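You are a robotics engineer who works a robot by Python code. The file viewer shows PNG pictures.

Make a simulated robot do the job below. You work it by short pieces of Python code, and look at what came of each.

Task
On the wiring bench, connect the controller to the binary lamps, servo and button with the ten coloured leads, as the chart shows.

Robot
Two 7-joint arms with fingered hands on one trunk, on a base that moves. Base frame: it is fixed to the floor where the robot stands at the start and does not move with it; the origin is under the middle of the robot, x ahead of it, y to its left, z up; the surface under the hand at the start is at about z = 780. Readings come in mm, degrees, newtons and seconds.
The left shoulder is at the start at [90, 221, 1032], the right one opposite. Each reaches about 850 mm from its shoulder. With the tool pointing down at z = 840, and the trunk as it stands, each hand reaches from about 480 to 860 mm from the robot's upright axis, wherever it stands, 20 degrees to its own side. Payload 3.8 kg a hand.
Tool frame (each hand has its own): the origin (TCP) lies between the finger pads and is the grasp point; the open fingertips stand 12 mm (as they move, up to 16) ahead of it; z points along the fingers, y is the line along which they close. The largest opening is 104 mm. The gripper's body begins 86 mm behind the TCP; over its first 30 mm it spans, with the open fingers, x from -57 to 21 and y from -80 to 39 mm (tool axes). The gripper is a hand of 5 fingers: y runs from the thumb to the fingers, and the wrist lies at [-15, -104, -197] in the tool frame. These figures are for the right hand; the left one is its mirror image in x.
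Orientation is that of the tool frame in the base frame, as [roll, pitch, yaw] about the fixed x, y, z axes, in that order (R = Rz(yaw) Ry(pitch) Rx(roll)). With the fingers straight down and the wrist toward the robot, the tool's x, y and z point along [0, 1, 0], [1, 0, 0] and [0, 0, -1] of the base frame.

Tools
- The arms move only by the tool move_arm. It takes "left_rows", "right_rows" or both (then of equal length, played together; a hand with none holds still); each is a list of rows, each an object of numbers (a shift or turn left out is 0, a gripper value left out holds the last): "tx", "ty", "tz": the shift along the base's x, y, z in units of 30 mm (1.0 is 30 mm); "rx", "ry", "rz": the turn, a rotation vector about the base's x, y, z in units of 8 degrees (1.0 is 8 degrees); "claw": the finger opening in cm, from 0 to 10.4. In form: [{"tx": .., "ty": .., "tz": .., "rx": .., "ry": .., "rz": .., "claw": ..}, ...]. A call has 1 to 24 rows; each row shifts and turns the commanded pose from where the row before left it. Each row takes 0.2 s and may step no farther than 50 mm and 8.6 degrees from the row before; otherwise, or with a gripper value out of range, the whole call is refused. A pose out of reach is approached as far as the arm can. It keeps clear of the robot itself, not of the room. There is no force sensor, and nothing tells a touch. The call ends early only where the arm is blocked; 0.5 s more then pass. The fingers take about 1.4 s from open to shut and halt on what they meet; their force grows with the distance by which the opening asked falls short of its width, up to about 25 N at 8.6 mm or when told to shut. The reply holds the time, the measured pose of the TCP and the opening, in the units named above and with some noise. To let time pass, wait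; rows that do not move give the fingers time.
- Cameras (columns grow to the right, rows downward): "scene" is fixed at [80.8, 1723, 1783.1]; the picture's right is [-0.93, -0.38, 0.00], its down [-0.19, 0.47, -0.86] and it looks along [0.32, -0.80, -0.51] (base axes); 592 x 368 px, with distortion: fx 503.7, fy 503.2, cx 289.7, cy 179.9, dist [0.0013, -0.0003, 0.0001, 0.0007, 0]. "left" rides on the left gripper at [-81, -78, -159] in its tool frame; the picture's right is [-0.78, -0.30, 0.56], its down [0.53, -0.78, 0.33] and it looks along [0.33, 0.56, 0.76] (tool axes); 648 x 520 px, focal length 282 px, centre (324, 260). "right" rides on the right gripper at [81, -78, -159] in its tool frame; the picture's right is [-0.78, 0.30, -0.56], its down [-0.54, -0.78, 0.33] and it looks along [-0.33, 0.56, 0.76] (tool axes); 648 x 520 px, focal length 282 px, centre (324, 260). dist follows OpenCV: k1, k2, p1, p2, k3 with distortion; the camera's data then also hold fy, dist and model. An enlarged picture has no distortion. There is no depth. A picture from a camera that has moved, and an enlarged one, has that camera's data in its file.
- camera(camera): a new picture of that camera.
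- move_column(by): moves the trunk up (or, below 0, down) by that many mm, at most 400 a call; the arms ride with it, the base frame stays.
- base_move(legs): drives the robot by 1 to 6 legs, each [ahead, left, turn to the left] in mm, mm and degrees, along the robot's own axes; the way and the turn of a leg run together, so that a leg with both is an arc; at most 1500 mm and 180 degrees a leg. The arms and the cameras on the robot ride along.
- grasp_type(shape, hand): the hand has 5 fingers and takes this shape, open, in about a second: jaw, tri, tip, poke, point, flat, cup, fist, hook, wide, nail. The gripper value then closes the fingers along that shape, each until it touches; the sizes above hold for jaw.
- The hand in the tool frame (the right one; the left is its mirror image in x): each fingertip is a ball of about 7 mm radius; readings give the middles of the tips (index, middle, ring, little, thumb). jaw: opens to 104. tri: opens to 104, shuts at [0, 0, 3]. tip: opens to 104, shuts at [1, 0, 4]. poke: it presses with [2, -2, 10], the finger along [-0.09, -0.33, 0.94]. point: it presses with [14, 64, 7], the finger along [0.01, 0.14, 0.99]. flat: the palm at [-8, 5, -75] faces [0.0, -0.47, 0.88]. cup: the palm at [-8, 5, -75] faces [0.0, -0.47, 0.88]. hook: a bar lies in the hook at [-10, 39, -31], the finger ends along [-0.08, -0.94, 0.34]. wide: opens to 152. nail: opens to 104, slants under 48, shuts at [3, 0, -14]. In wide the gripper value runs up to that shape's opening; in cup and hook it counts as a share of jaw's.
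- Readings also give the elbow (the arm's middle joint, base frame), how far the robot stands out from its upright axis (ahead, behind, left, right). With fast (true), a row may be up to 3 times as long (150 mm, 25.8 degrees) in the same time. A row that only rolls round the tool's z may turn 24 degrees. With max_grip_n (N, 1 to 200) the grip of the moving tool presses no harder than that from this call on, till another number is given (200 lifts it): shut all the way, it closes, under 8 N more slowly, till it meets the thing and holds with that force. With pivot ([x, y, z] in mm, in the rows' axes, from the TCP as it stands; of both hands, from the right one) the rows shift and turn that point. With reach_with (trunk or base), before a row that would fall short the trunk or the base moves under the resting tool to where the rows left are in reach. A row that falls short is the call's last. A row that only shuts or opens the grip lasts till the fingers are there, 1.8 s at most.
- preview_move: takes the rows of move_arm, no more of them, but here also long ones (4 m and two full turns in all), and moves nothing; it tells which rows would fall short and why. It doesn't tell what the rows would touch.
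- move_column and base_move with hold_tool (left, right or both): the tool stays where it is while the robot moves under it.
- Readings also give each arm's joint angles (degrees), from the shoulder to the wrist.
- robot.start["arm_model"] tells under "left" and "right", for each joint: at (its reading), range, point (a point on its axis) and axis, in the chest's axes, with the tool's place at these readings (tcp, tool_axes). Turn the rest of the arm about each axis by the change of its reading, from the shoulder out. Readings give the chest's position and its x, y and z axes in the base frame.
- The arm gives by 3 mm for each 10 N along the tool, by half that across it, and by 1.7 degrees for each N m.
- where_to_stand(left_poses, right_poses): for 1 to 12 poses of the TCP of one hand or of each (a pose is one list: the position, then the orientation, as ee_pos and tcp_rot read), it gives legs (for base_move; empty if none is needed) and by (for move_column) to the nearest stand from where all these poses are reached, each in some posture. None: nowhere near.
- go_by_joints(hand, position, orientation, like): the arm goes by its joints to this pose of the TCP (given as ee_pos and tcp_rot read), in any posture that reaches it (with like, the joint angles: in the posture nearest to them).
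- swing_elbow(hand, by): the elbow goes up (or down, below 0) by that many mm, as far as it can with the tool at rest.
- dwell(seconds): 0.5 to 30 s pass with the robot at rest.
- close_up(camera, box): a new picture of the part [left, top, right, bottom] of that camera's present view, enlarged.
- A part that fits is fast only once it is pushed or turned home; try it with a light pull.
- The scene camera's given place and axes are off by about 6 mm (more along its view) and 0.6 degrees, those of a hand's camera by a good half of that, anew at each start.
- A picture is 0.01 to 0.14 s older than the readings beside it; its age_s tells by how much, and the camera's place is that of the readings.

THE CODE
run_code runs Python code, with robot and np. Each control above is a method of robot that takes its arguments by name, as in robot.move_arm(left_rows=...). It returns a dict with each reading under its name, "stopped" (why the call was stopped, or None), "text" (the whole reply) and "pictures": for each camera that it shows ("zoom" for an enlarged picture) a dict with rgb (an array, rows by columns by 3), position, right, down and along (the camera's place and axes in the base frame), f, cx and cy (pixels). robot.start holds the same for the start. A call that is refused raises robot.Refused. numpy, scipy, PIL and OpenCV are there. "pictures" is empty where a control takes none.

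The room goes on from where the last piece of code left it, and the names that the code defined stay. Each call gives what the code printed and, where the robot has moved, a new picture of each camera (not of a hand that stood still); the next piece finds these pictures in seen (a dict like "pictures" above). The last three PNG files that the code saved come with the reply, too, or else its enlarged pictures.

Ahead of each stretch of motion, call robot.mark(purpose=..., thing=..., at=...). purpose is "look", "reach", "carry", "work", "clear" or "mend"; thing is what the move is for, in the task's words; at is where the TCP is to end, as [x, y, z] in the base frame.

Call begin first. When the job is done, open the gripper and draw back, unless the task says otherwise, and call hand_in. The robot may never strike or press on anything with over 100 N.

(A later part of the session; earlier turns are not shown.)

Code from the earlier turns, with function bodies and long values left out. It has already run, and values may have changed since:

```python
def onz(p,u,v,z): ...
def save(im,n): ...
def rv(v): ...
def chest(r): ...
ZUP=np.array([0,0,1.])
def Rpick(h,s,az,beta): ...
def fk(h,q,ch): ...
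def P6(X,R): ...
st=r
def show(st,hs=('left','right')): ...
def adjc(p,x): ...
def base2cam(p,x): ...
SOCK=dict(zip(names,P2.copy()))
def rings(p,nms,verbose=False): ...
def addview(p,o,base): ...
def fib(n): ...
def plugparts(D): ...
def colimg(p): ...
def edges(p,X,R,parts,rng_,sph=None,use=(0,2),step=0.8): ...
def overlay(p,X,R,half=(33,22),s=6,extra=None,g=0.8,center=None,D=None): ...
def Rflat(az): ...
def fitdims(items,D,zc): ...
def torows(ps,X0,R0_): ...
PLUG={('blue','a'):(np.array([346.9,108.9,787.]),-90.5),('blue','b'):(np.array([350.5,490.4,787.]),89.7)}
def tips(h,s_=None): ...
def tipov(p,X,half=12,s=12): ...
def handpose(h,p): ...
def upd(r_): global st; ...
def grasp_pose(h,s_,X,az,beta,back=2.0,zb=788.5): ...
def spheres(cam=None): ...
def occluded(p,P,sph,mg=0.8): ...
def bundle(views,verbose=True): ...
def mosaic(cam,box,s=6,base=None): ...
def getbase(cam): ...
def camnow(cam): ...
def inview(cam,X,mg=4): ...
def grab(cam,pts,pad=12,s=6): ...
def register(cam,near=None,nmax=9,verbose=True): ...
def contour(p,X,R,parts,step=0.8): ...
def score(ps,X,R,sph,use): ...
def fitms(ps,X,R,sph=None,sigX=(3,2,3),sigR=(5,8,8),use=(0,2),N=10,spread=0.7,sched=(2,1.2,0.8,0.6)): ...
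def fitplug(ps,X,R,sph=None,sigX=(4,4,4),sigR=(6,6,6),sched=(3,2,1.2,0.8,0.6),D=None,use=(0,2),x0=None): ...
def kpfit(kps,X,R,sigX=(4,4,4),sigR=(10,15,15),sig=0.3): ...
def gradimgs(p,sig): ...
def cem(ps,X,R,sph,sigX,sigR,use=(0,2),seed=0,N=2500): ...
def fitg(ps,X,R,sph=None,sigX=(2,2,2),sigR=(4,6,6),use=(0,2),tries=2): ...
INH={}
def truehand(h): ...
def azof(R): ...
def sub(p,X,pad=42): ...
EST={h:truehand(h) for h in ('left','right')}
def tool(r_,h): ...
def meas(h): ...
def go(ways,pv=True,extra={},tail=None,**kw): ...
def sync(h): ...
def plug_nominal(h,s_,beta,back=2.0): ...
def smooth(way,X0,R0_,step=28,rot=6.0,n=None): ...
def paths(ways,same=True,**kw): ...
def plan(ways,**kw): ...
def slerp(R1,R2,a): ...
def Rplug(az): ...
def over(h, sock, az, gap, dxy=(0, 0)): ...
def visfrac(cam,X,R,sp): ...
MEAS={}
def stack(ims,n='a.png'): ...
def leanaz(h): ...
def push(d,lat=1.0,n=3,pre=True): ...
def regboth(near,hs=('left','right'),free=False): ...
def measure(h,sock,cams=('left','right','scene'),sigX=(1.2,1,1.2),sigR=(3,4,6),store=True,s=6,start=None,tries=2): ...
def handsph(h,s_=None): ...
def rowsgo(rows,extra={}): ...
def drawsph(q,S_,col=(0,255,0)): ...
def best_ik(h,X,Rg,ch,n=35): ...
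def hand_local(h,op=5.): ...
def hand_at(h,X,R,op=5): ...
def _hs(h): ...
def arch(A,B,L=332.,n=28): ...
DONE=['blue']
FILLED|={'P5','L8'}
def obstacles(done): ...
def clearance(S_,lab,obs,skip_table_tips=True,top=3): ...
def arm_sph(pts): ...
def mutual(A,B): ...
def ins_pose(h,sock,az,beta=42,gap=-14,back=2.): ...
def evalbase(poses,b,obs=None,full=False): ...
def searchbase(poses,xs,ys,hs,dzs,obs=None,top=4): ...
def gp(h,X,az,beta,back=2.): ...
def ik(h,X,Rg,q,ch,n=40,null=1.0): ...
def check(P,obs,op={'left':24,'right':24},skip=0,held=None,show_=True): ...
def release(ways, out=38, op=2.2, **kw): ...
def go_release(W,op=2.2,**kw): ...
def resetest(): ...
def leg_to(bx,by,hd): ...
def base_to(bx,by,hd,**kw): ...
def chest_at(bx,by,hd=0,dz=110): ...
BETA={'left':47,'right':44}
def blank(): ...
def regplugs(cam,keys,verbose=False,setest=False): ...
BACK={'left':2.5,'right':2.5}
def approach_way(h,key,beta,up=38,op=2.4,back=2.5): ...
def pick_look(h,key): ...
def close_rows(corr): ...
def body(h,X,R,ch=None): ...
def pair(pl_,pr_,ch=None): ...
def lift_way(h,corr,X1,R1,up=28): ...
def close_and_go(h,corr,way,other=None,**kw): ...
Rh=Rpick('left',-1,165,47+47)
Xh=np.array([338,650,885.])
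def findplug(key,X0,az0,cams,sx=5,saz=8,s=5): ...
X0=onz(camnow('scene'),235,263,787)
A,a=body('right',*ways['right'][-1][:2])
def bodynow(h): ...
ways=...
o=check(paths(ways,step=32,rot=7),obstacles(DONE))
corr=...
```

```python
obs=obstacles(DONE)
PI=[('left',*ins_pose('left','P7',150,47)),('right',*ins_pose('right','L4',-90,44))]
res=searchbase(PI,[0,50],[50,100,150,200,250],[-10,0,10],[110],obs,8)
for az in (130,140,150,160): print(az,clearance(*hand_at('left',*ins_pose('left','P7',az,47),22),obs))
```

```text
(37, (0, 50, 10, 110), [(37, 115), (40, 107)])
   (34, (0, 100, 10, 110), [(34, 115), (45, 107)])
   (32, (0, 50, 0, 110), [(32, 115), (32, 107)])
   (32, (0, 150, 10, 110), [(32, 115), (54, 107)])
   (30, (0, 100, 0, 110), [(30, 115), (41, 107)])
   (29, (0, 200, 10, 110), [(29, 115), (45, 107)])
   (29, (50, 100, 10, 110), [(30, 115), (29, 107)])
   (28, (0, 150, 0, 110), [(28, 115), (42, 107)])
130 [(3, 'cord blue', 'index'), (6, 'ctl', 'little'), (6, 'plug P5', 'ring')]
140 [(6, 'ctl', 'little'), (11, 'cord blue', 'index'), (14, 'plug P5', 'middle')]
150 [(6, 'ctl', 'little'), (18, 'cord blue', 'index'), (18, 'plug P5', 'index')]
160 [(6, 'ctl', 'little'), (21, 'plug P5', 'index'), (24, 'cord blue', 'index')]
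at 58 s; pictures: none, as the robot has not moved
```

```python
def Tb(b): return np.array([b[0],b[1],0.]),rv([0,0,b[2]])
def before_base(X,R,b_to,b_from=None):
    t0_,R0_=Tb(b_from or st['robot x, y, heading']); t1,R1=Tb(b_to); M=R0_@R1.T
    return M@(np.array(X,float)-t1)+t0_,M@R
def ride(b_to,n=14):
    b0=st['robot x, y, heading']; P={h:[] for h in EST}
    for a in np.linspace(0,1,n):
        b=np.array(b0)*(1-a)+np.array(b_to)*a
        for h in EST: P[h].append((*before_base(*EST[h],b0,list(b)),None))
    return P
print(arch(SOCK['P5']+[0,0,36],SOCK['L8']+[0,0,36])[:,2].max())
BI=[20,170,10]
Xl,Rl=ins_pose('left','P7',152,47); Xr,Rr=ins_pose('right','L4',-90,44); Xl[2]=1045; Xr[2]=1050
Xl,Rl=before_base(Xl,Rl,BI); Xr,Rr=before_base(Xr,Rr,BI); print(Xl,Xr); pair((Xl,Rl),(Xr,Rr))
X,R=EST['left']
robot.mark(purpose='carry',thing='green lead to LAMPS 4 and PIN 7',at=Xr.tolist())
close_and_go('right',corr,lift_way('right',corr,Xr,Rr),other={'left':[(X+[16,-2,8],R,None,2.2),(X+[75,-20,75],slerp(R,Rl,0.4),None,7),(Xl,Rl)]},step=30,rot=7.5); blank()
```

```text
994.74349485676
[ 616.31  459.61 1045.  ] [ 712.44  397.4  1050.  ]
pair: gap 77 L [ 94  20 -86 107  31 -96 150] 19 R [  92   53  -80   92 -101   42 -111] 52
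clear(20 rows): right/middle table 47@1; hands/  83@19; right/thumb btn 87@8; right/wrist cord blue 91@12; left/index table 99@1; right/camera ctl 110@1; right/thumb BUTTON 123@13
left cmd [ 616.3  459.6 1045. ] meas-cmd [ 0.2 -1.3 -3.3] [0.3 1.1 0.2] open 7.2 q [ 117   16 -107  106   49  -84  164] elb [ 323  739 1246]
right cmd [ 712.4  397.4 1050. ] meas-cmd [ 0.7 -1.8 -0.4] [-0.  -0.1  0. ] open 8.8 q [ 104   53  -95   93  -96   36 -110] elb [ 368   21 1178]
at 64 s; pictures: scene, right, left, a.png
```

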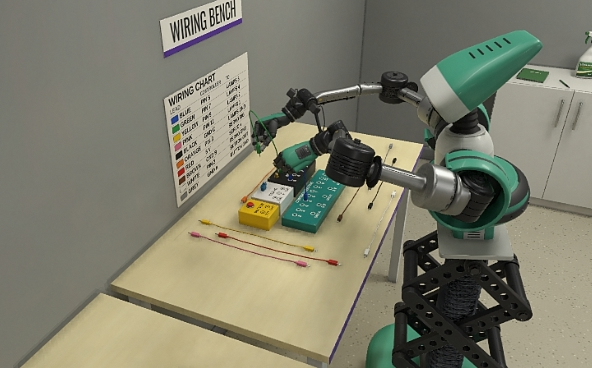

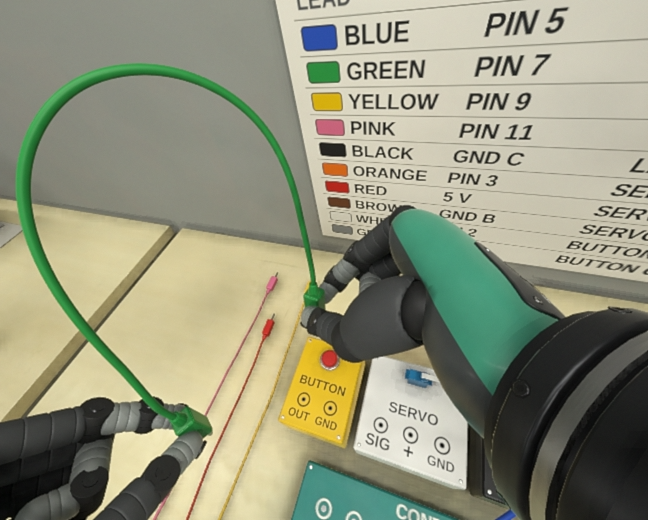

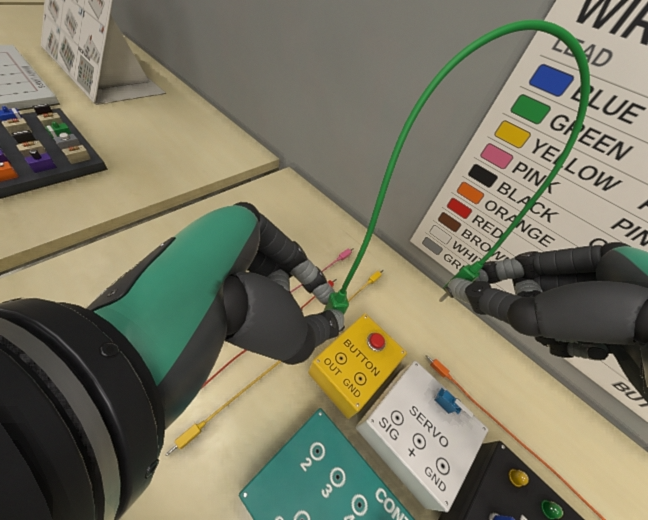

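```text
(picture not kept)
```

```python
o=check(ride(BI),obs,op={'left':5,'right':5},held=True)
robot.mark(purpose='carry',thing='green lead to LAMPS 4 and PIN 7',at=(SOCK['L4']+[0,0,45]).tolist())
assert o[0][1][0]>10
base_to(*BI)
regboth([640,190,825])
for h in EST:
    if getbase(h)['done']: EST[h]=truehand(h)
save(np.hstack([measure('right','L4',sigX=(1.5,1.5,2),sigR=(4,5,7)),measure('left','P7',sigX=(1.5,1.5,2),sigR=(4,5,7))]),'a.png')
print(INH)
```

```text
clear(14 rows): left plug/plug cord blue 30@10; right plug/plug cord blue 44@10; left/index cord blue 48@11; right/thumb cord blue 57@9; cord/cord cord blue 73@11; hands/  83@0; left/index table 99@0
base [19.8, 165.0, 10.5] L [ 587.  218. 1042.] R [ 680.  157. 1048.] t 66.6
 reg left 9 true-cmd [1.26 1.64 2.32] [-0.17  0.01 -0.04]
 reg right 12 true-cmd [1.1  1.86 1.12] [ 0.01 -0.08  0.01]
right L4 ['left', 'right', 'scene'] TIP [  3.95  -3.15 182.03] tilt [2.91 0.03] | sc (172, 259) [71, 61, 70] sd [0.14 0.15] dx [-0.3  0.  -0.6 -2.9 -0.1 -8.6]
left P7 ['left', 'right'] TIP [  4.23  -4.62 193.08] tilt [-2.45 -0.23] | sc (109, 156) [48, 79] sd [0.16 0.23] dx [ 1.8  1.9  2.9 -1.1 -1.   3.3]
{'right': (array([0.24, 1.04, 5.06]), array([[ 0.71,  0.14, -0.69],
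       [-0.15,  0.99,  0.05],
       [ 0.69,  0.07,  0.72]])), 'left': (array([ 0.97, -0.95,  9.05]), array([[-0.67,  0.02,  0.74],
       [-0.06, -1.  , -0.02],
       [ 0.74, -0.06,  0.67]]))}
at 67 s; pictures: scene, right, left, a.png
```

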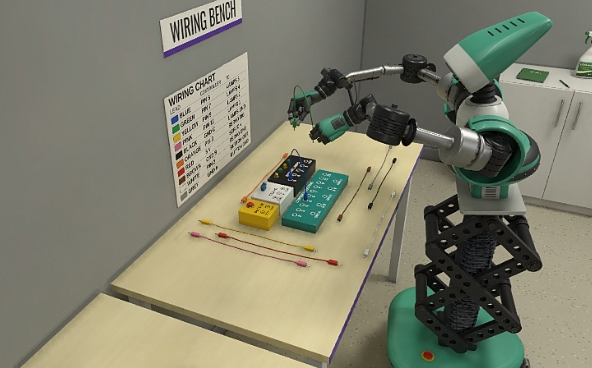

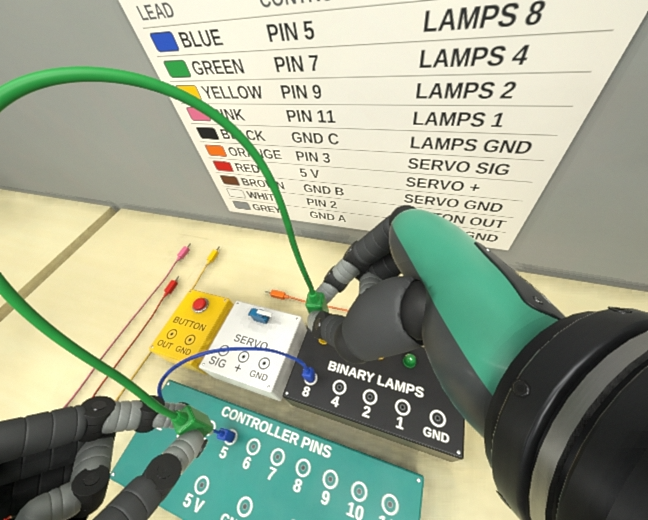

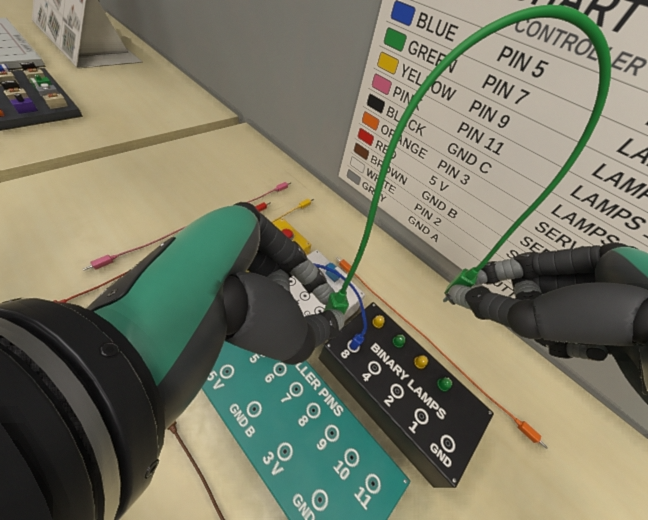

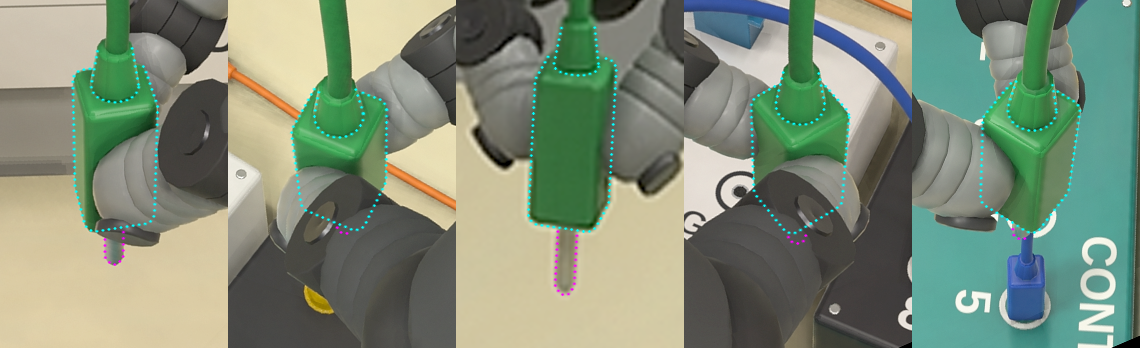

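```python
def hover_ways(tg,gap=3.0,up=30):
    W={}
    for h,(s_,az) in tg.items():
        X,R=over(h,s_,az,gap); W[h]=[(X+[0,0,up],R),(X+[0,0,7],R,None,1.8),(X,R,None,1.8)]
    return W
def look(tg,name='a.png',**kw):
    regboth(np.mean([SOCK[v[0]] for v in tg.values()],0))
    save(np.hstack([measure(h,v[0],**kw) for h,v in tg.items()]),name)
TG={'right':('L4',-90),'left':('P7',152)}
W=hover_ways(TG); check(paths(W,step=30),obs,op={'left':5,'right':5},held=True)
go(W,step=30); look(TG)
```

```text
clear(10 rows): left plug/plug ctl 2@9; right plug/plug lmp 2@9; left/index cord blue 23@2; right/index lmp 24@9; left/little ctl 25@9; right plug/plug plug L8 26@7; right/thumb plug L8 28@9
left cmd [581.9 223.5 853.7] meas-cmd [-2.5  0.7 -0.4] [0.1 0.1 0.3] open 7.2 q [ 67  16 -90  97   2 -90 156] elb [ 264  490 1014]
right cmd [678.6 161.9 870.5] meas-cmd [-1.4 -2.9  0.4] [0.  0.1 0.1] open 8.2 q [  86   49 -100   90 -133   25  -76] elb [ 347 -202 1114]
 reg left 12 true-cmd [-1.93 -0.24 -0.99] [-0.07  0.02  0.13]
 reg right 11 true-cmd [-0.59 -2.44  1.06] [-0.02  0.02  0.07]
right L4 ['left', 'right', 'scene'] TIP [-4.12  1.09  6.31] tilt [-9.37  3.98] | sc (149, 277) [68, 64, 40] sd [0.21 0.24] dx [ 1.6  1.  -1.8  9.8  2.8 14.6]
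left P7 ['left', 'right', 'scene'] TIP [-1.03 -1.12  4.66] tilt [-0.22 -0.02] | sc (132, 192) [51, 71, 19] sd [0.15 0.18] dx [ 1.3  0.3 -2.7 -0.1 -0.2  1.5]
at 70 s; pictures: scene, right, left, a.png
```

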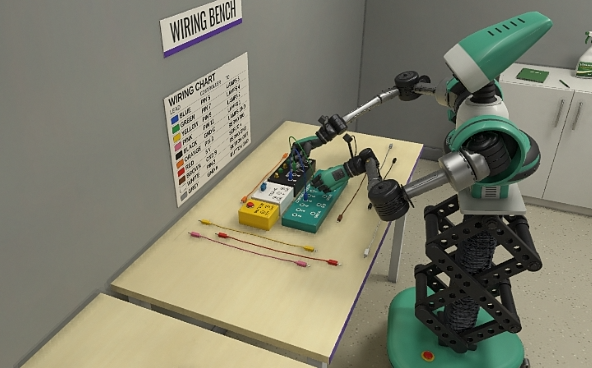

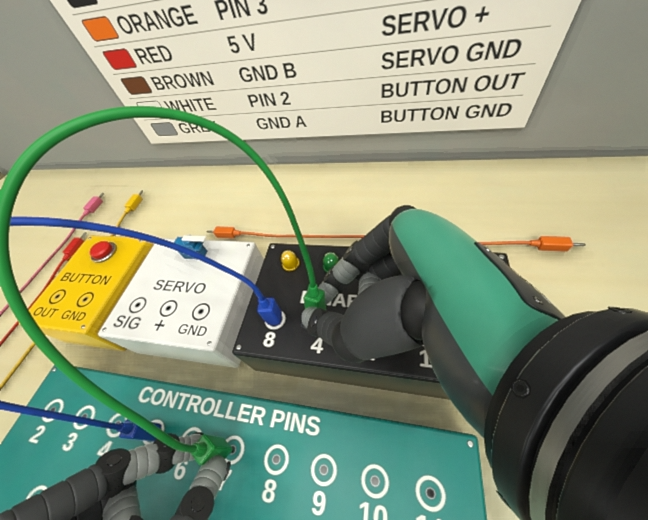

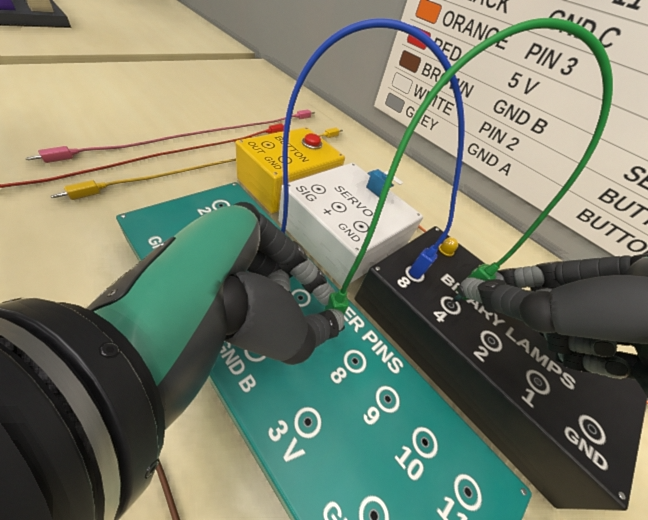

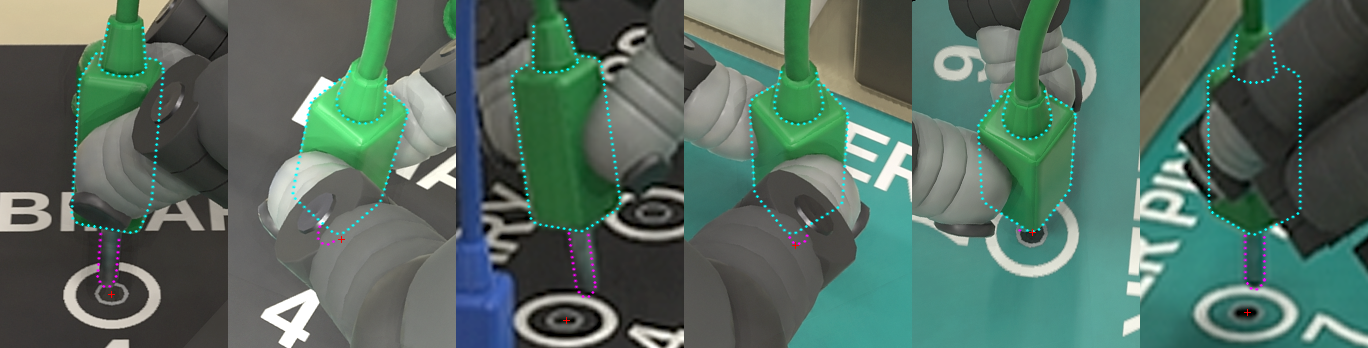

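```python
def rel(h,X,R,k=0.7):
    t,Rt=truehand(h); return X-(t-EST[h][0])*k,(EST[h][1]@Rt.T)@R
def align_way(h,s_,gap=2.0,enter=0,az=None):
    az=leanaz(h) if az is None else az
    X,R=rel(h,*over(h,s_,az,gap)); w=[(X,R,None,2)]
    if enter: w.append((X-[0,0,gap+enter],R))
    return w
W={'right':align_way('right','L4',2.5,az=-95),'left':align_way('left','P7',2.0,4.5)}
robot.mark(purpose='work',thing='green plugs into PIN 7 and LAMPS 4',at=W['left'][-1][0].tolist())
go(W,step=3,rot=3); look(TG,sigR=(4,4,8))
```

```text
left cmd [582.3 224.6 844.3] meas-cmd [-2.5 -1.  -1.5] [ 0.2 -0.2  0.2] open 7.2 q [ 63  16 -87  96  -2 -89 154] elb [256 488 996]
right cmd [678.5 161.8 867.4] meas-cmd [-1.6 -1.3 -0.3] [0.1 0.  0.1] open 8.2 q [  85   50 -101   89 -140   16  -83] elb [ 345 -206 1111]
 reg left 12 true-cmd [-2.04 -0.38 -1.04] [ 0.09 -0.21  0.2 ]
 reg right 10 true-cmd [-1.09 -1.4   0.99] [ 0.02 -0.09  0.11]
right L4 ['left', 'right', 'scene'] TIP [ 3.28 -2.22  1.42] tilt [ 8.75 -1.64] | sc (166, 258) [61, 66, 62] sd [0.18 0.17] dx [ -1.8  -0.1   1.7  -8.6  -1.8 -11.8]
left P7 ['left', 'right', 'scene'] TIP [-0.2  -0.07 -4.59] tilt [0.94 0.11] | sc (123, 189) [55, 73, 13] sd [0.14 0.26] dx [-0.  -0.1 -0.2  0.3  0.6 -0.6]
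at 72 s; pictures: scene, right, left, a.png
```

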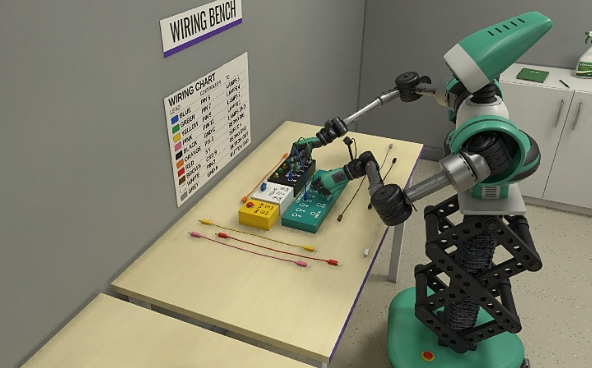

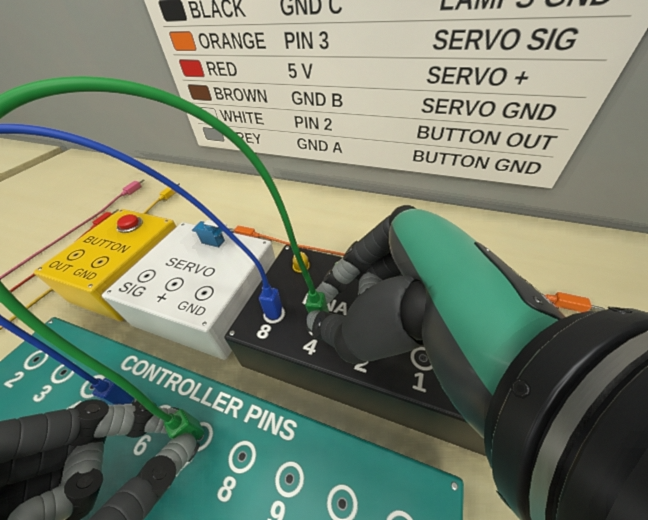

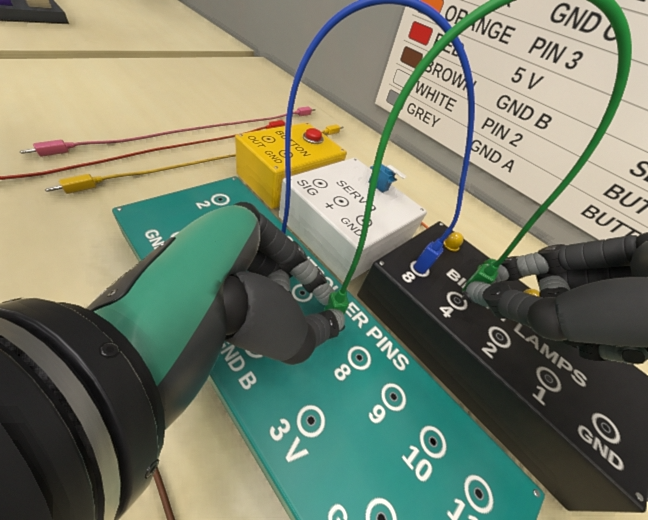

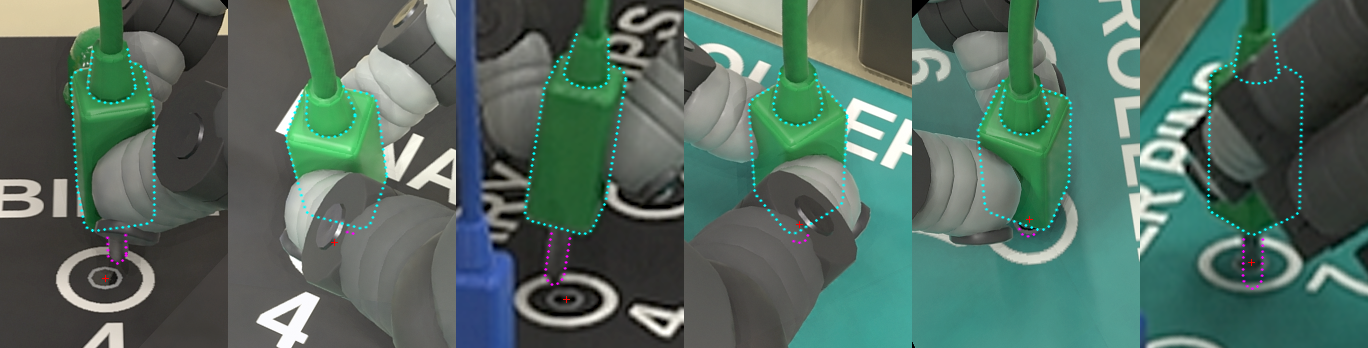

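```python
def press_rows(h,total=22.5,pull=11.5):
    # command the pin to 'total' mm depth (14 mm travel plus the arm's give), then a light pull
    t,_=truehand(h); lag=max(0,(t-EST[h][0])[2]-BIAS.get(h,0)); dz=total+MEAS[h]['d'][2]-lag
    tl=MEAS[h]['R'][:2,2]*26*0.6; n=int(np.ceil(dz/3.5))
    rows=[{'tx':float(tl[0]/30),'ty':float(tl[1]/30),'tz':float(-dz/n/30)}]+[{'tz':float(-dz/n/30)}]*(n-1)+[{'tx':0.0}]*2
    if pull: rows+=[{'tz':pull/60}]*2
    return rows
BIAS={'left':-1.0,'right':1.0}
robot.mark(purpose='work',thing='green plug pressed home in PIN 7, light pull',at=(EST['left'][0]-[0,0,7]).tolist())
rowsgo({'left_rows':press_rows('left')}); look(TG,sigR=(4,4,8))
print(st['right_fingertips'][0],st['right_fingertips'][4])
```

```text
left cmd [582.5 224.6 837.8] meas-cmd [-1.3 -0.2 -3.3] [0.2 0.2 0.2] open 7.2 q [ 62  16 -87  95  -3 -88 154] elb [250 489 993]
 reg left 12 true-cmd [-1.27  0.01 -3.54] [0.12 0.12 0.16]
 reg right 7 true-cmd [-0.35 -1.76  0.25] [0.05 0.01 0.06]
right L4 ['left', 'right', 'scene'] TIP [ 4.08 -2.45  0.79] tilt [ 9.27 -1.52] | sc (162, 260) [68, 59, 51] sd [0.16 0.17] dx [ 0.1 -0.2 -0.1 -0.6  0.  -0.5]
left P7 ['left', 'right', 'scene'] TIP [ -0.13   0.12 -14.27] tilt [-0.68 -0.23] | sc (121, 187) [50, 76, 9] sd [0.13 0.21] dx [-0.1  0.1  0.7 -0.9 -1.  -0.9]
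[0.7, 11.4, 2.4] [-1.1, -9.0, 1.8]
at 74 s; pictures: scene, left, a.png
```

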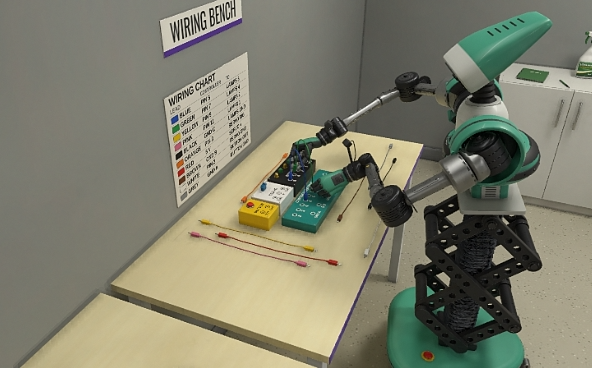

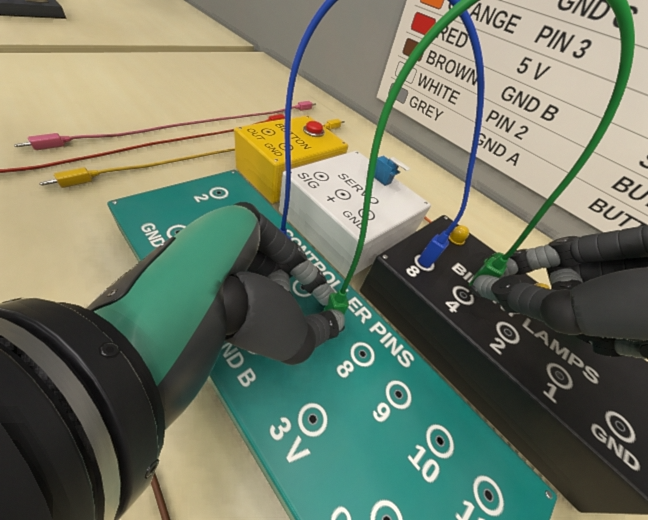

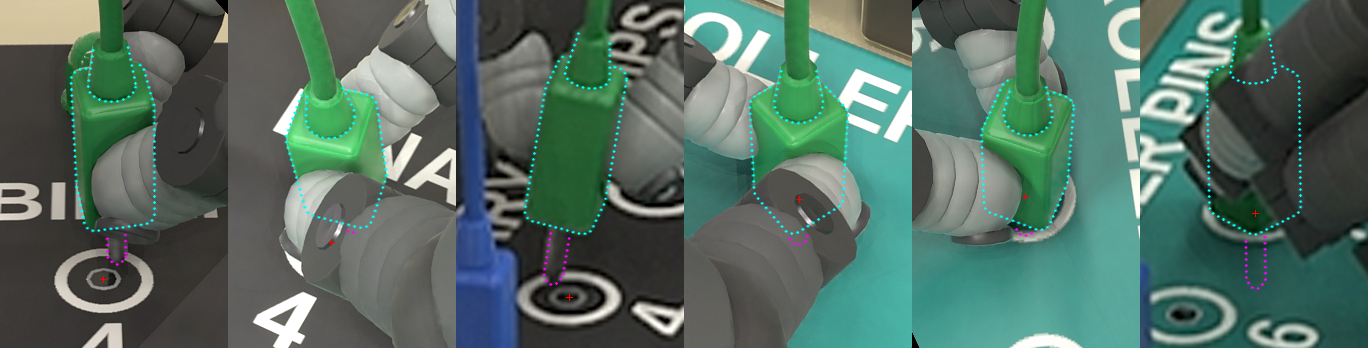

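```python
def over_t(h,sock,gap,keep=0.0):
    # as over(), but by the least turn, keeping a share of the present lean of the plug
    t,R=truehand(h); xp,Rp=INH[h]; z=(R@Rp)[:,2]; w=np.cross(z,-ZUP); w=w/max(np.linalg.norm(w),1e-9)*np.degrees(np.arccos(-z[2]))*(1-keep)
    R2=rv(w)@R; return SOCK[sock]+[0,0,gap]-R2@(xp+Rp[:,2]*27.9),R2
def align_way(h,s_,gap=2.0,enter=0,keep=0.0,k=0.8):
    X,R=rel(h,*over_t(h,s_,gap,keep),k=k); w=[(X,R,None,2)]
    if enter: w.append((X-[0,0,gap+enter],R))
    return w
W={'right':align_way('right','L4',2.5,keep=0.25)}
robot.mark(purpose='work',thing='green plug into LAMPS 4',at=W['right'][-1][0].tolist())
go(W,step=2,rot=1.8); look({'right':TG['right']},sigR=(4,4,8))
```

```text
right cmd [678.2 163.2 869.5] meas-cmd [ 0.2 -1.8  0.1] [-0.  0. -0.] open 8.1 q [  97   46 -115   86 -115   12  -93] elb [ 357 -192 1144]
 reg left 11 true-cmd [-0.45 -0.18 -2.8 ] [0.05 0.   0.16]
 reg right 10 true-cmd [ 0.22 -1.32  0.96] [ 0.09  0.01 -0.  ]
right L4 ['left', 'right', 'scene'] TIP [-1.58  1.08  4.1 ] tilt [-1.68 -0.02] | sc (171, 272) [84, 59, 50] sd [0.14 0.24] dx [ 0.8 -0.  -0.9  4.   0.7  4.8]
at 76 s; pictures: scene, right, a.png
```

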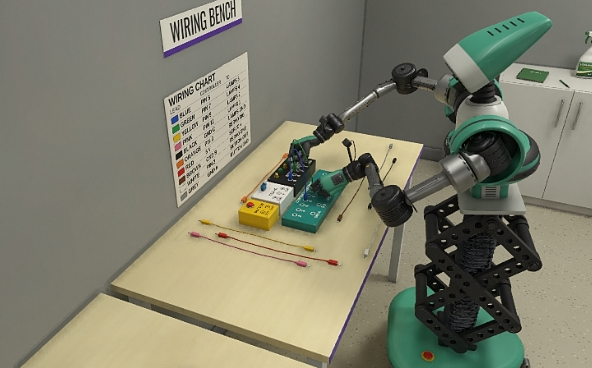

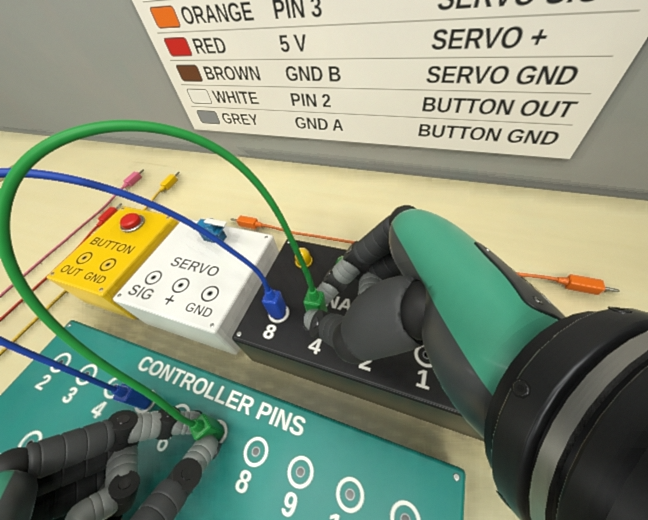

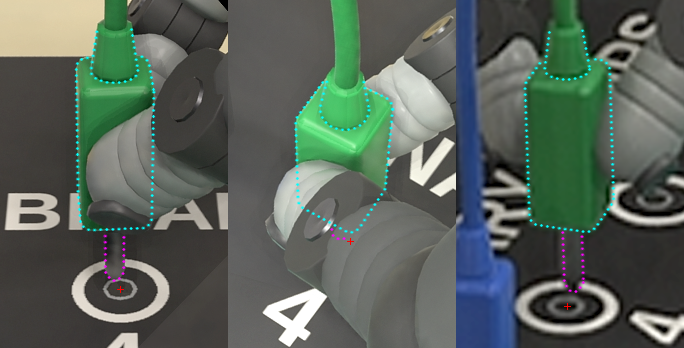

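```python
W={'right':align_way('right','L4',1.8,4.0,keep=1.0,k=0.9)}
go(W,step=2.2,rot=1.8); look({'right':TG['right']},sigR=(4,4,8))
```

```text
right cmd [679.8 162.  861.5] meas-cmd [-0.1 -1.8  0.9] [ 0.1 -0.   0. ] open 8.5 q [  96   46 -115   85 -116   11  -93] elb [ 359 -190 1139]
 reg left 12 true-cmd [-0.46 -0.1  -2.79] [ 0.05 -0.01  0.16]
 reg right 10 true-cmd [-0.04 -1.64  1.32] [ 0.15 -0.05 -0.02]
right L4 ['left', 'right', 'scene'] TIP [-0.    0.18 -3.28] tilt [-1.28  1.12] | sc (170, 273) [77, 59, 52] sd [0.13 0.19] dx [ 0.1  0.  -0.3 -0.4  1.1  0.5]
at 77 s; pictures: scene, right, a.png
```

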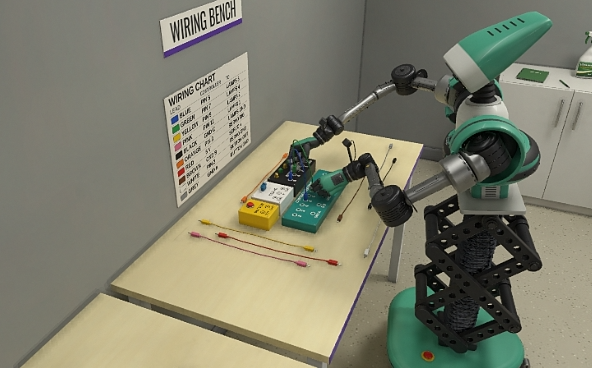

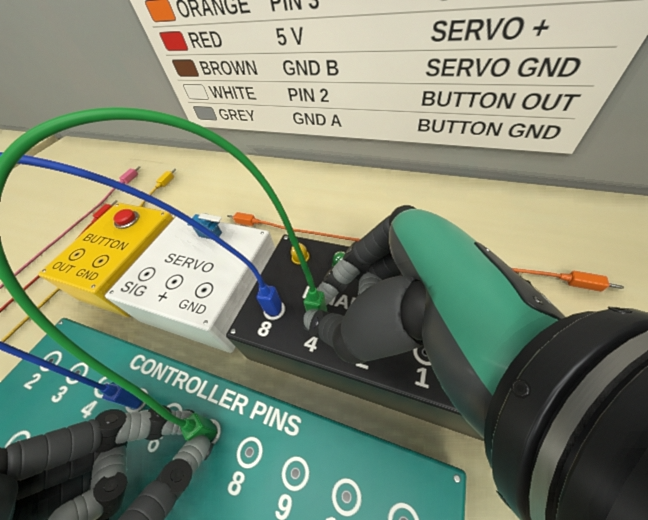

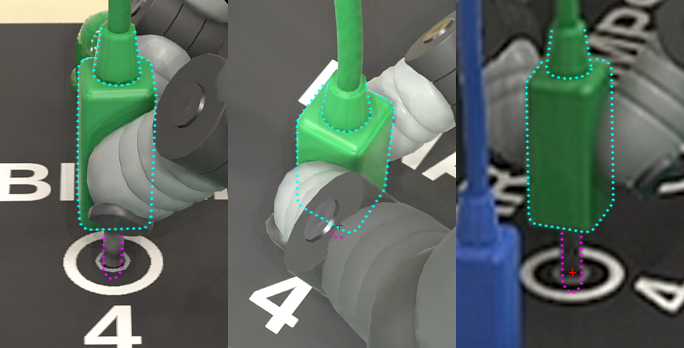

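```python
robot.mark(purpose='work',thing='green plug pressed home in LAMPS 4, light pull',at=(EST['right'][0]-[0,0,7]).tolist())
rowsgo({'right_rows':press_rows('right')}); look(TG,sigR=(4,4,8))
obs=obstacles(['blue','green'])
print(clearance(*hand_at('left',*gp('left',*PLUG['yellow','n'],50,3.5)[1:],24),obs))
for hx,hy,be in [(360,540,75),(390,560,85)]:
    Pk=[gp('left',*PLUG['yellow','n'],50),('left',np.array([hx,hy,880.]),Rpick('left',-1,170,be)),gp('right',[hx+(350 if be<80 else 342),515,787],-5,44)]
    print(hx,hy,be); res=searchbase(Pk,[30,60,90],[150,200,250,300,350],[-10,0,10,20],[110],obs,4)
```

```text
right cmd [679.4 162.3 854.1] meas-cmd [ 0.8 -2.5 -2.3] [0.  0.1 0.1] open 8.4 q [  94   46 -114   84 -117   11  -92] elb [ 363 -189 1134]
 reg left 12 true-cmd [-0.42  0.08 -2.57] [0.04 0.01 0.15]
 reg right 10 true-cmd [ 0.03 -1.69 -1.84] [-0.02  0.05  0.  ]
right L4 ['left', 'right', 'scene'] TIP [  0.22   0.2  -14.26] tilt [0.17 0.65] | sc (158, 266) [69, 58, 49] sd [0.15 0.19] dx [-0.  -0.2  0.4 -1.6 -0.3  2.2]
left P7 ['left', 'right', 'scene'] TIP [ -0.27   0.05 -13.51] tilt [-2.09 -0.16] | sc (130, 191) [52, 75, 14] sd [0.14 0.2 ] dx [-0.2  0.3  0.3 -0.6 -1.4  0.3]
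[(9, 'btn', 'camera'), (29, 'table', 'middle'), (39, 'BUTTON', 'camera')]
360 540 75
   (9, (90, 200, 20, 110), [(9, 62), (16, 226), (15, 49)])
   (9, (90, 250, 10, 110), [(10, 62), (9, 226), (13, 56)])
   (8, (60, 350, 0, 110), [(8, 62), (8, 226), (15, 65)])
   (7, (60, 300, 10, 110), [(7, 62), (17, 226), (11, 62)])
390 560 85
   (9, (90, 200, 20, 110), [(9, 62), (15, 234), (16, 41)])
   (9, (90, 300, 10, 110), [(9, 62), (9, 234), (9, 43)])
   (7, (60, 300, 10, 110), [(7, 62), (15, 234), (18, 56)])
   (7, (90, 250, 10, 110), [(10, 62), (7, 234), (10, 50)])
at 80 s; pictures: scene, right, a.png
```

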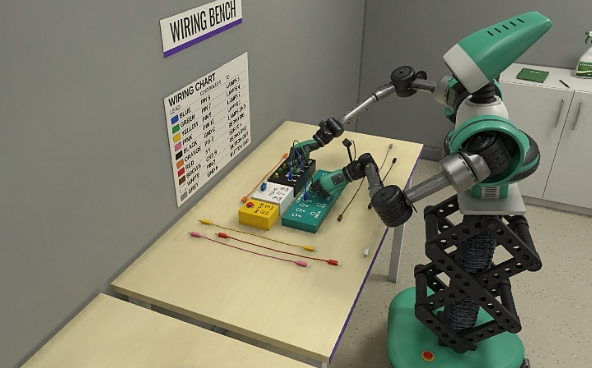

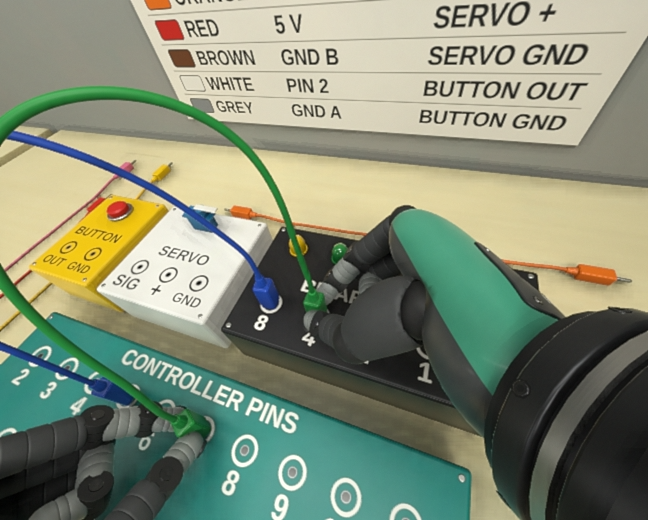

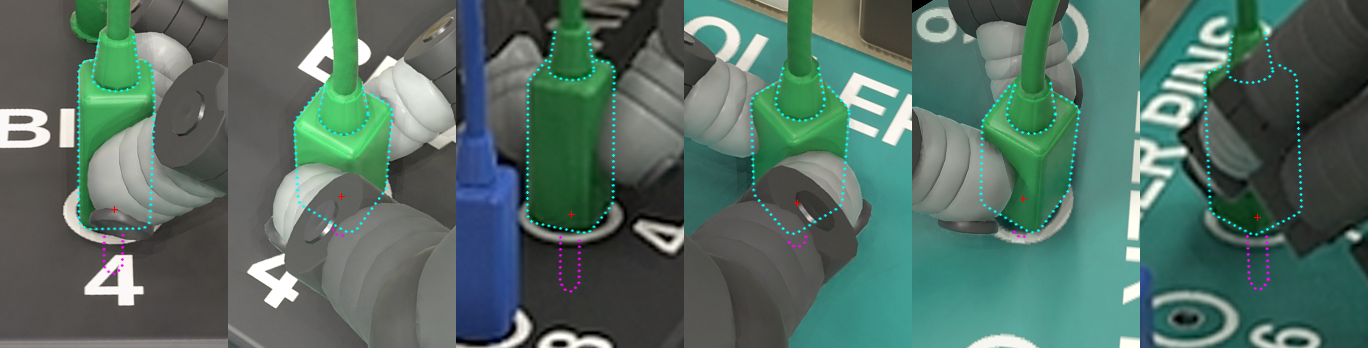

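```python
robot.mark(purpose='work',thing='green plug pressed home in PIN 7',at=(EST['left'][0]-[0,0,2]).tolist())
rowsgo({'left_rows':[{'tz':-3.5/30,'tx':-0.5/30},{'tz':-3.5/30},{'tz':-3.3/30},{'tx':0.0},{'tz':4/30},{'tz':3.6/30}],'right_rows':[{'tz':-2.8/30}]+[{'tx':0.0}]*5})
look(TG,sigR=(3,3,5))
def press_rows(h,total=22.5,pull=11.0):
    t,_=truehand(h); lag=max(0,(t-EST[h][0])[2]-BIAS.get(h,0)); dz=total+MEAS[h]['d'][2]-lag
    tl=MEAS[h]['R'][:2,2]*26*0.6; n=int(np.ceil(dz/3.5))
    rows=[{'tx':float(tl[0]/30),'ty':float(tl[1]/30),'tz':float(-dz/n/30)}]+[{'tz':float(-dz/n/30)}]*(n-1)+[{'tx':0.0}]*2
    return rows+[{'tz':pull/60}]*2+[{'tx':0.0},{'tz':-3.5/30}]
def both(rows):
    n=max(len(v) for v in rows.values()); return {h+'_rows':v+[{'tx':0.0}]*(n-len(v)) for h,v in rows.items()}
```

```text
left cmd [582.  224.6 835.1] meas-cmd [-1.1 -0.1 -2. ] [ 0.2 -0.   0.2] open 7.3 q [ 62  16 -87  94  -4 -88 154] elb [253 488 994]
right cmd [679.4 162.3 851.3] meas-cmd [ 0.8 -2.   0.5] [ 0.1 -0.1  0. ] open 8.4 q [  94   45 -114   83 -117   10  -92] elb [ 360 -185 1132]
 reg left 12 true-cmd [-0.65 -0.04 -1.36] [ 0.11 -0.18  0.25]
 reg right 9 true-cmd [ 0.12 -1.25  0.92] [ 0.12 -0.06 -0.01]
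right L4 ['left', 'right', 'scene'] TIP [  0.17   0.22 -14.17] tilt [0.23 0.19] | sc (153, 269) [63, 65, 46] sd [0.16 0.19] dx [-0.2 -0.2 -0.1  0.1 -0.6 -1. ]
left P7 ['left', 'right', 'scene'] TIP [ -0.22   0.1  -14.16] tilt [-1.27 -0.07] | sc (126, 191) [52, 75, 8] sd [0.15 0.19] dx [ 0.2 -0.2 -0.9  0.3  0.5 -2.1]
at 81 s; pictures: scene, a.png
```

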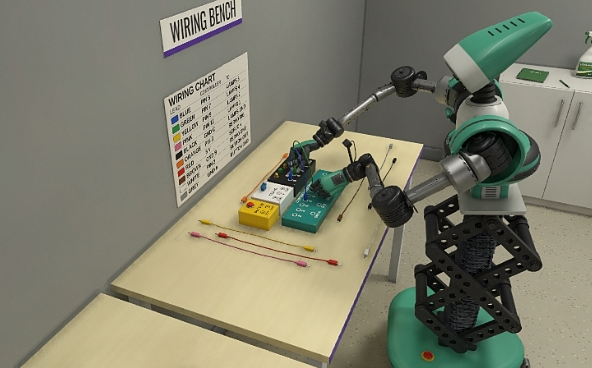

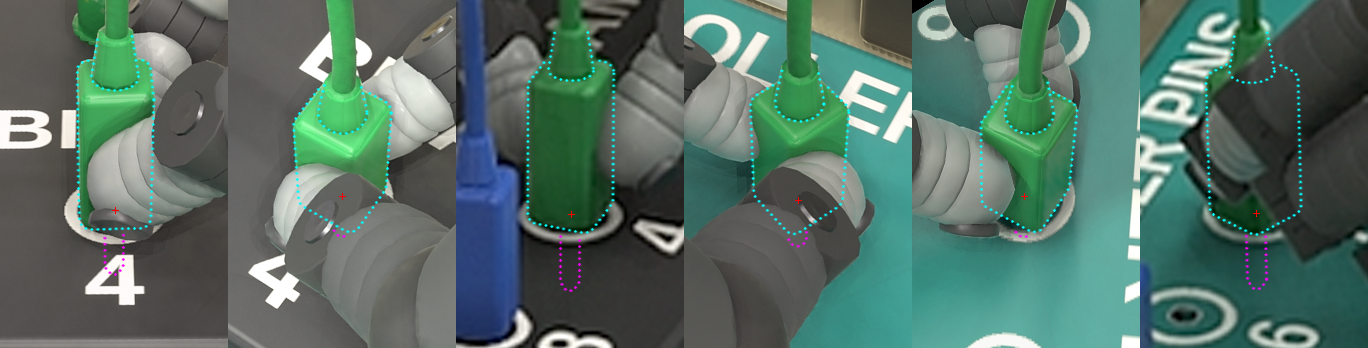

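```python
DONE.append('green'); FILLED|={'P7','L4'}; obs=obstacles(DONE)
BY=[75,250,12]
Rg=Rpick('left',-1,179.4,50)
Xl,Rl=before_base([470,525,915],slerp(EST['left'][1],Rg,0.55),BY); Xr,Rr=before_base([455,130,970],slerp(EST['right'][1],Rpick('right',-1,-5,44),0.3),BY)
W=release({'left':[([480,290,915],slerp(EST['left'][1],Rl,0.25)),(Xl,Rl)],'right':[([610,50,940],EST['right'][1]),(Xr,Rr)]})
o=check(paths(W,step=32,rot=7),obs,op={'left':22,'right':22},skip=1); pair((Xl,Rl),(Xr,Rr))
robot.mark(purpose='clear',thing='green lead',at=Xl.tolist())
blank()
if o[0][1][0]>0 and go_release(W,step=32,rot=7):
    o=check(ride(BY),obs)
    robot.mark(purpose='reach',thing='yellow lead, near plug',at=[495,512,830])
    if o[0][1][0]>15: base_to(*BY)
```

```text
clear(15 rows): right/index plug L4 10@1; left/thumb plug P7 11@1; right/index cord green 15@1; left/thumb cord green 16@1; left/little ctl 20@1; right/index lmp 23@1; left/index cord blue 24@2
no ik False True
NOT MOVED: ['right hand would fall short: row 14, 15, 16 (row 14: joint 4 at its end (1 is at the shoulder); short by 11.0 mm and 2.0 degrees; the last pose is in reach with the trunk moved by 100.0 mm; with reach_with the robot looks for a place from which the rows are in reach)']
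at 81 s; pictures: scene, a.png
```

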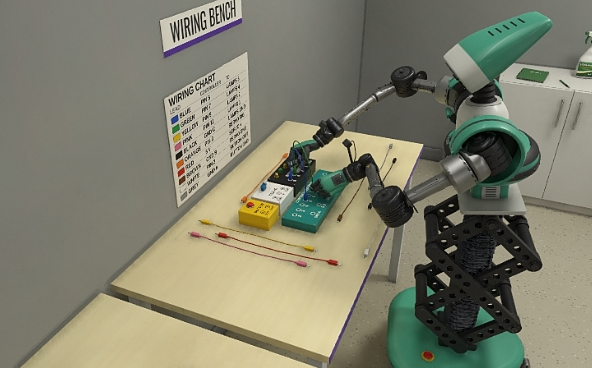

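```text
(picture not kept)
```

```python
Xr,Rr=before_base([600,130,1055],slerp(EST['right'][1],Rpick('right',-1,-5,44),0.3),BY)
W=release({'left':[([480,290,915],slerp(EST['left'][1],Rl,0.25)),(Xl,Rl)],'right':[([640,85,945],EST['right'][1]),(Xr,Rr)]})
o=check(paths(W,step=32,rot=7),obs,op={'left':22,'right':22},skip=1); pair((Xl,Rl),(Xr,Rr))
robot.mark(purpose='clear',thing='green lead',at=Xl.tolist())
blank()
if o[0][1][0]>0 and go_release(W,step=32,rot=7):
    o=check(ride(BY),obs)
    robot.mark(purpose='reach',thing='yellow lead, near plug',at=[495,512,830])
    if o[0][1][0]>15: base_to(*BY)
```

```text
clear(13 rows): right/index plug L4 9@1; left/thumb plug P7 13@1; right/index cord green 15@1; left/thumb cord green 17@1; left/little ctl 22@1; right/index lmp 22@1; left/index cord blue 25@2
pair: gap 273 L [ 120   40 -121  119   78  -94  142] 21 R [ 113   88  -98  126  -95   43 -146] 18
left cmd [421.9 429.8 915. ] meas-cmd [-1.2 -0.  -0.9] [-0.2 -0.1  0.1] open 20.9 q [  85   47  -84  120   58 -116  134] elb [ 208  622 1116]
right cmd [ 541.5   31.5 1055. ] meas-cmd [-2.2 -2.3  0.9] [-0.2 -0.   0. ] open 25.0 q [ 127   89 -111  127  -94   43 -146] elb [ 193 -324 1170]
clear(14 rows): right/index cord green 72@13; left/index table 99@0; right/index table 99@0; right/index cord blue 110@13; left/thumb ctl 111@5; left/camera cord blue 150@0; hands/  281@0
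base [80.8, 252.2, 11.6] L [471. 524. 913.] R [ 599.  127. 1055.] t 86.8
at 87 s; pictures: scene, right, left, a.png
```

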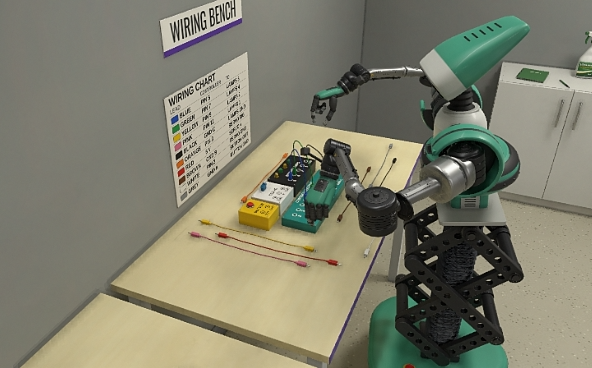

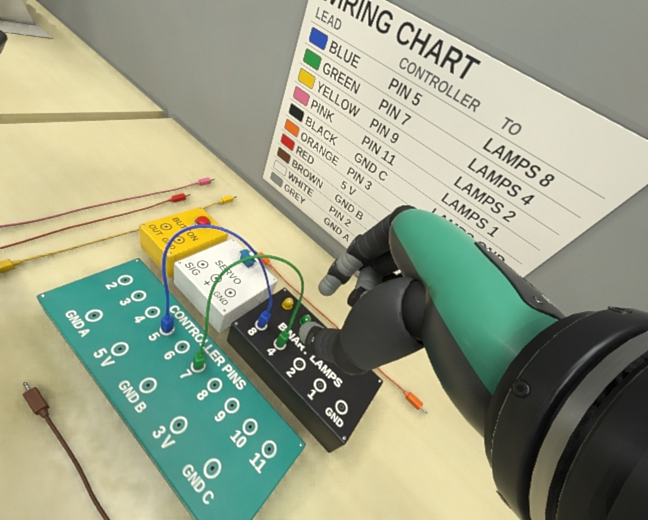

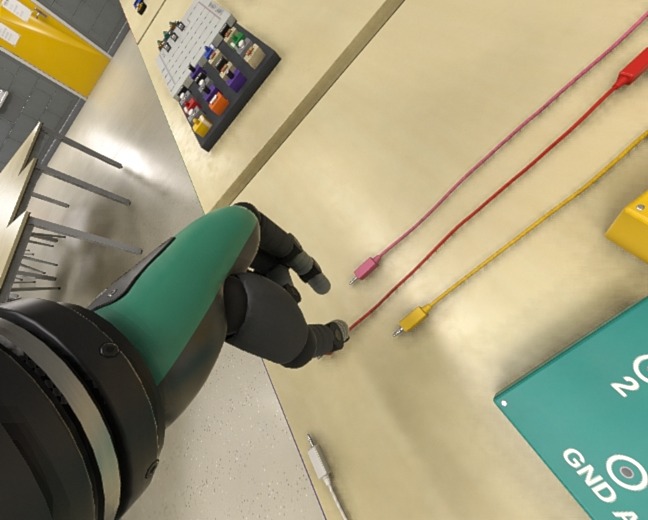

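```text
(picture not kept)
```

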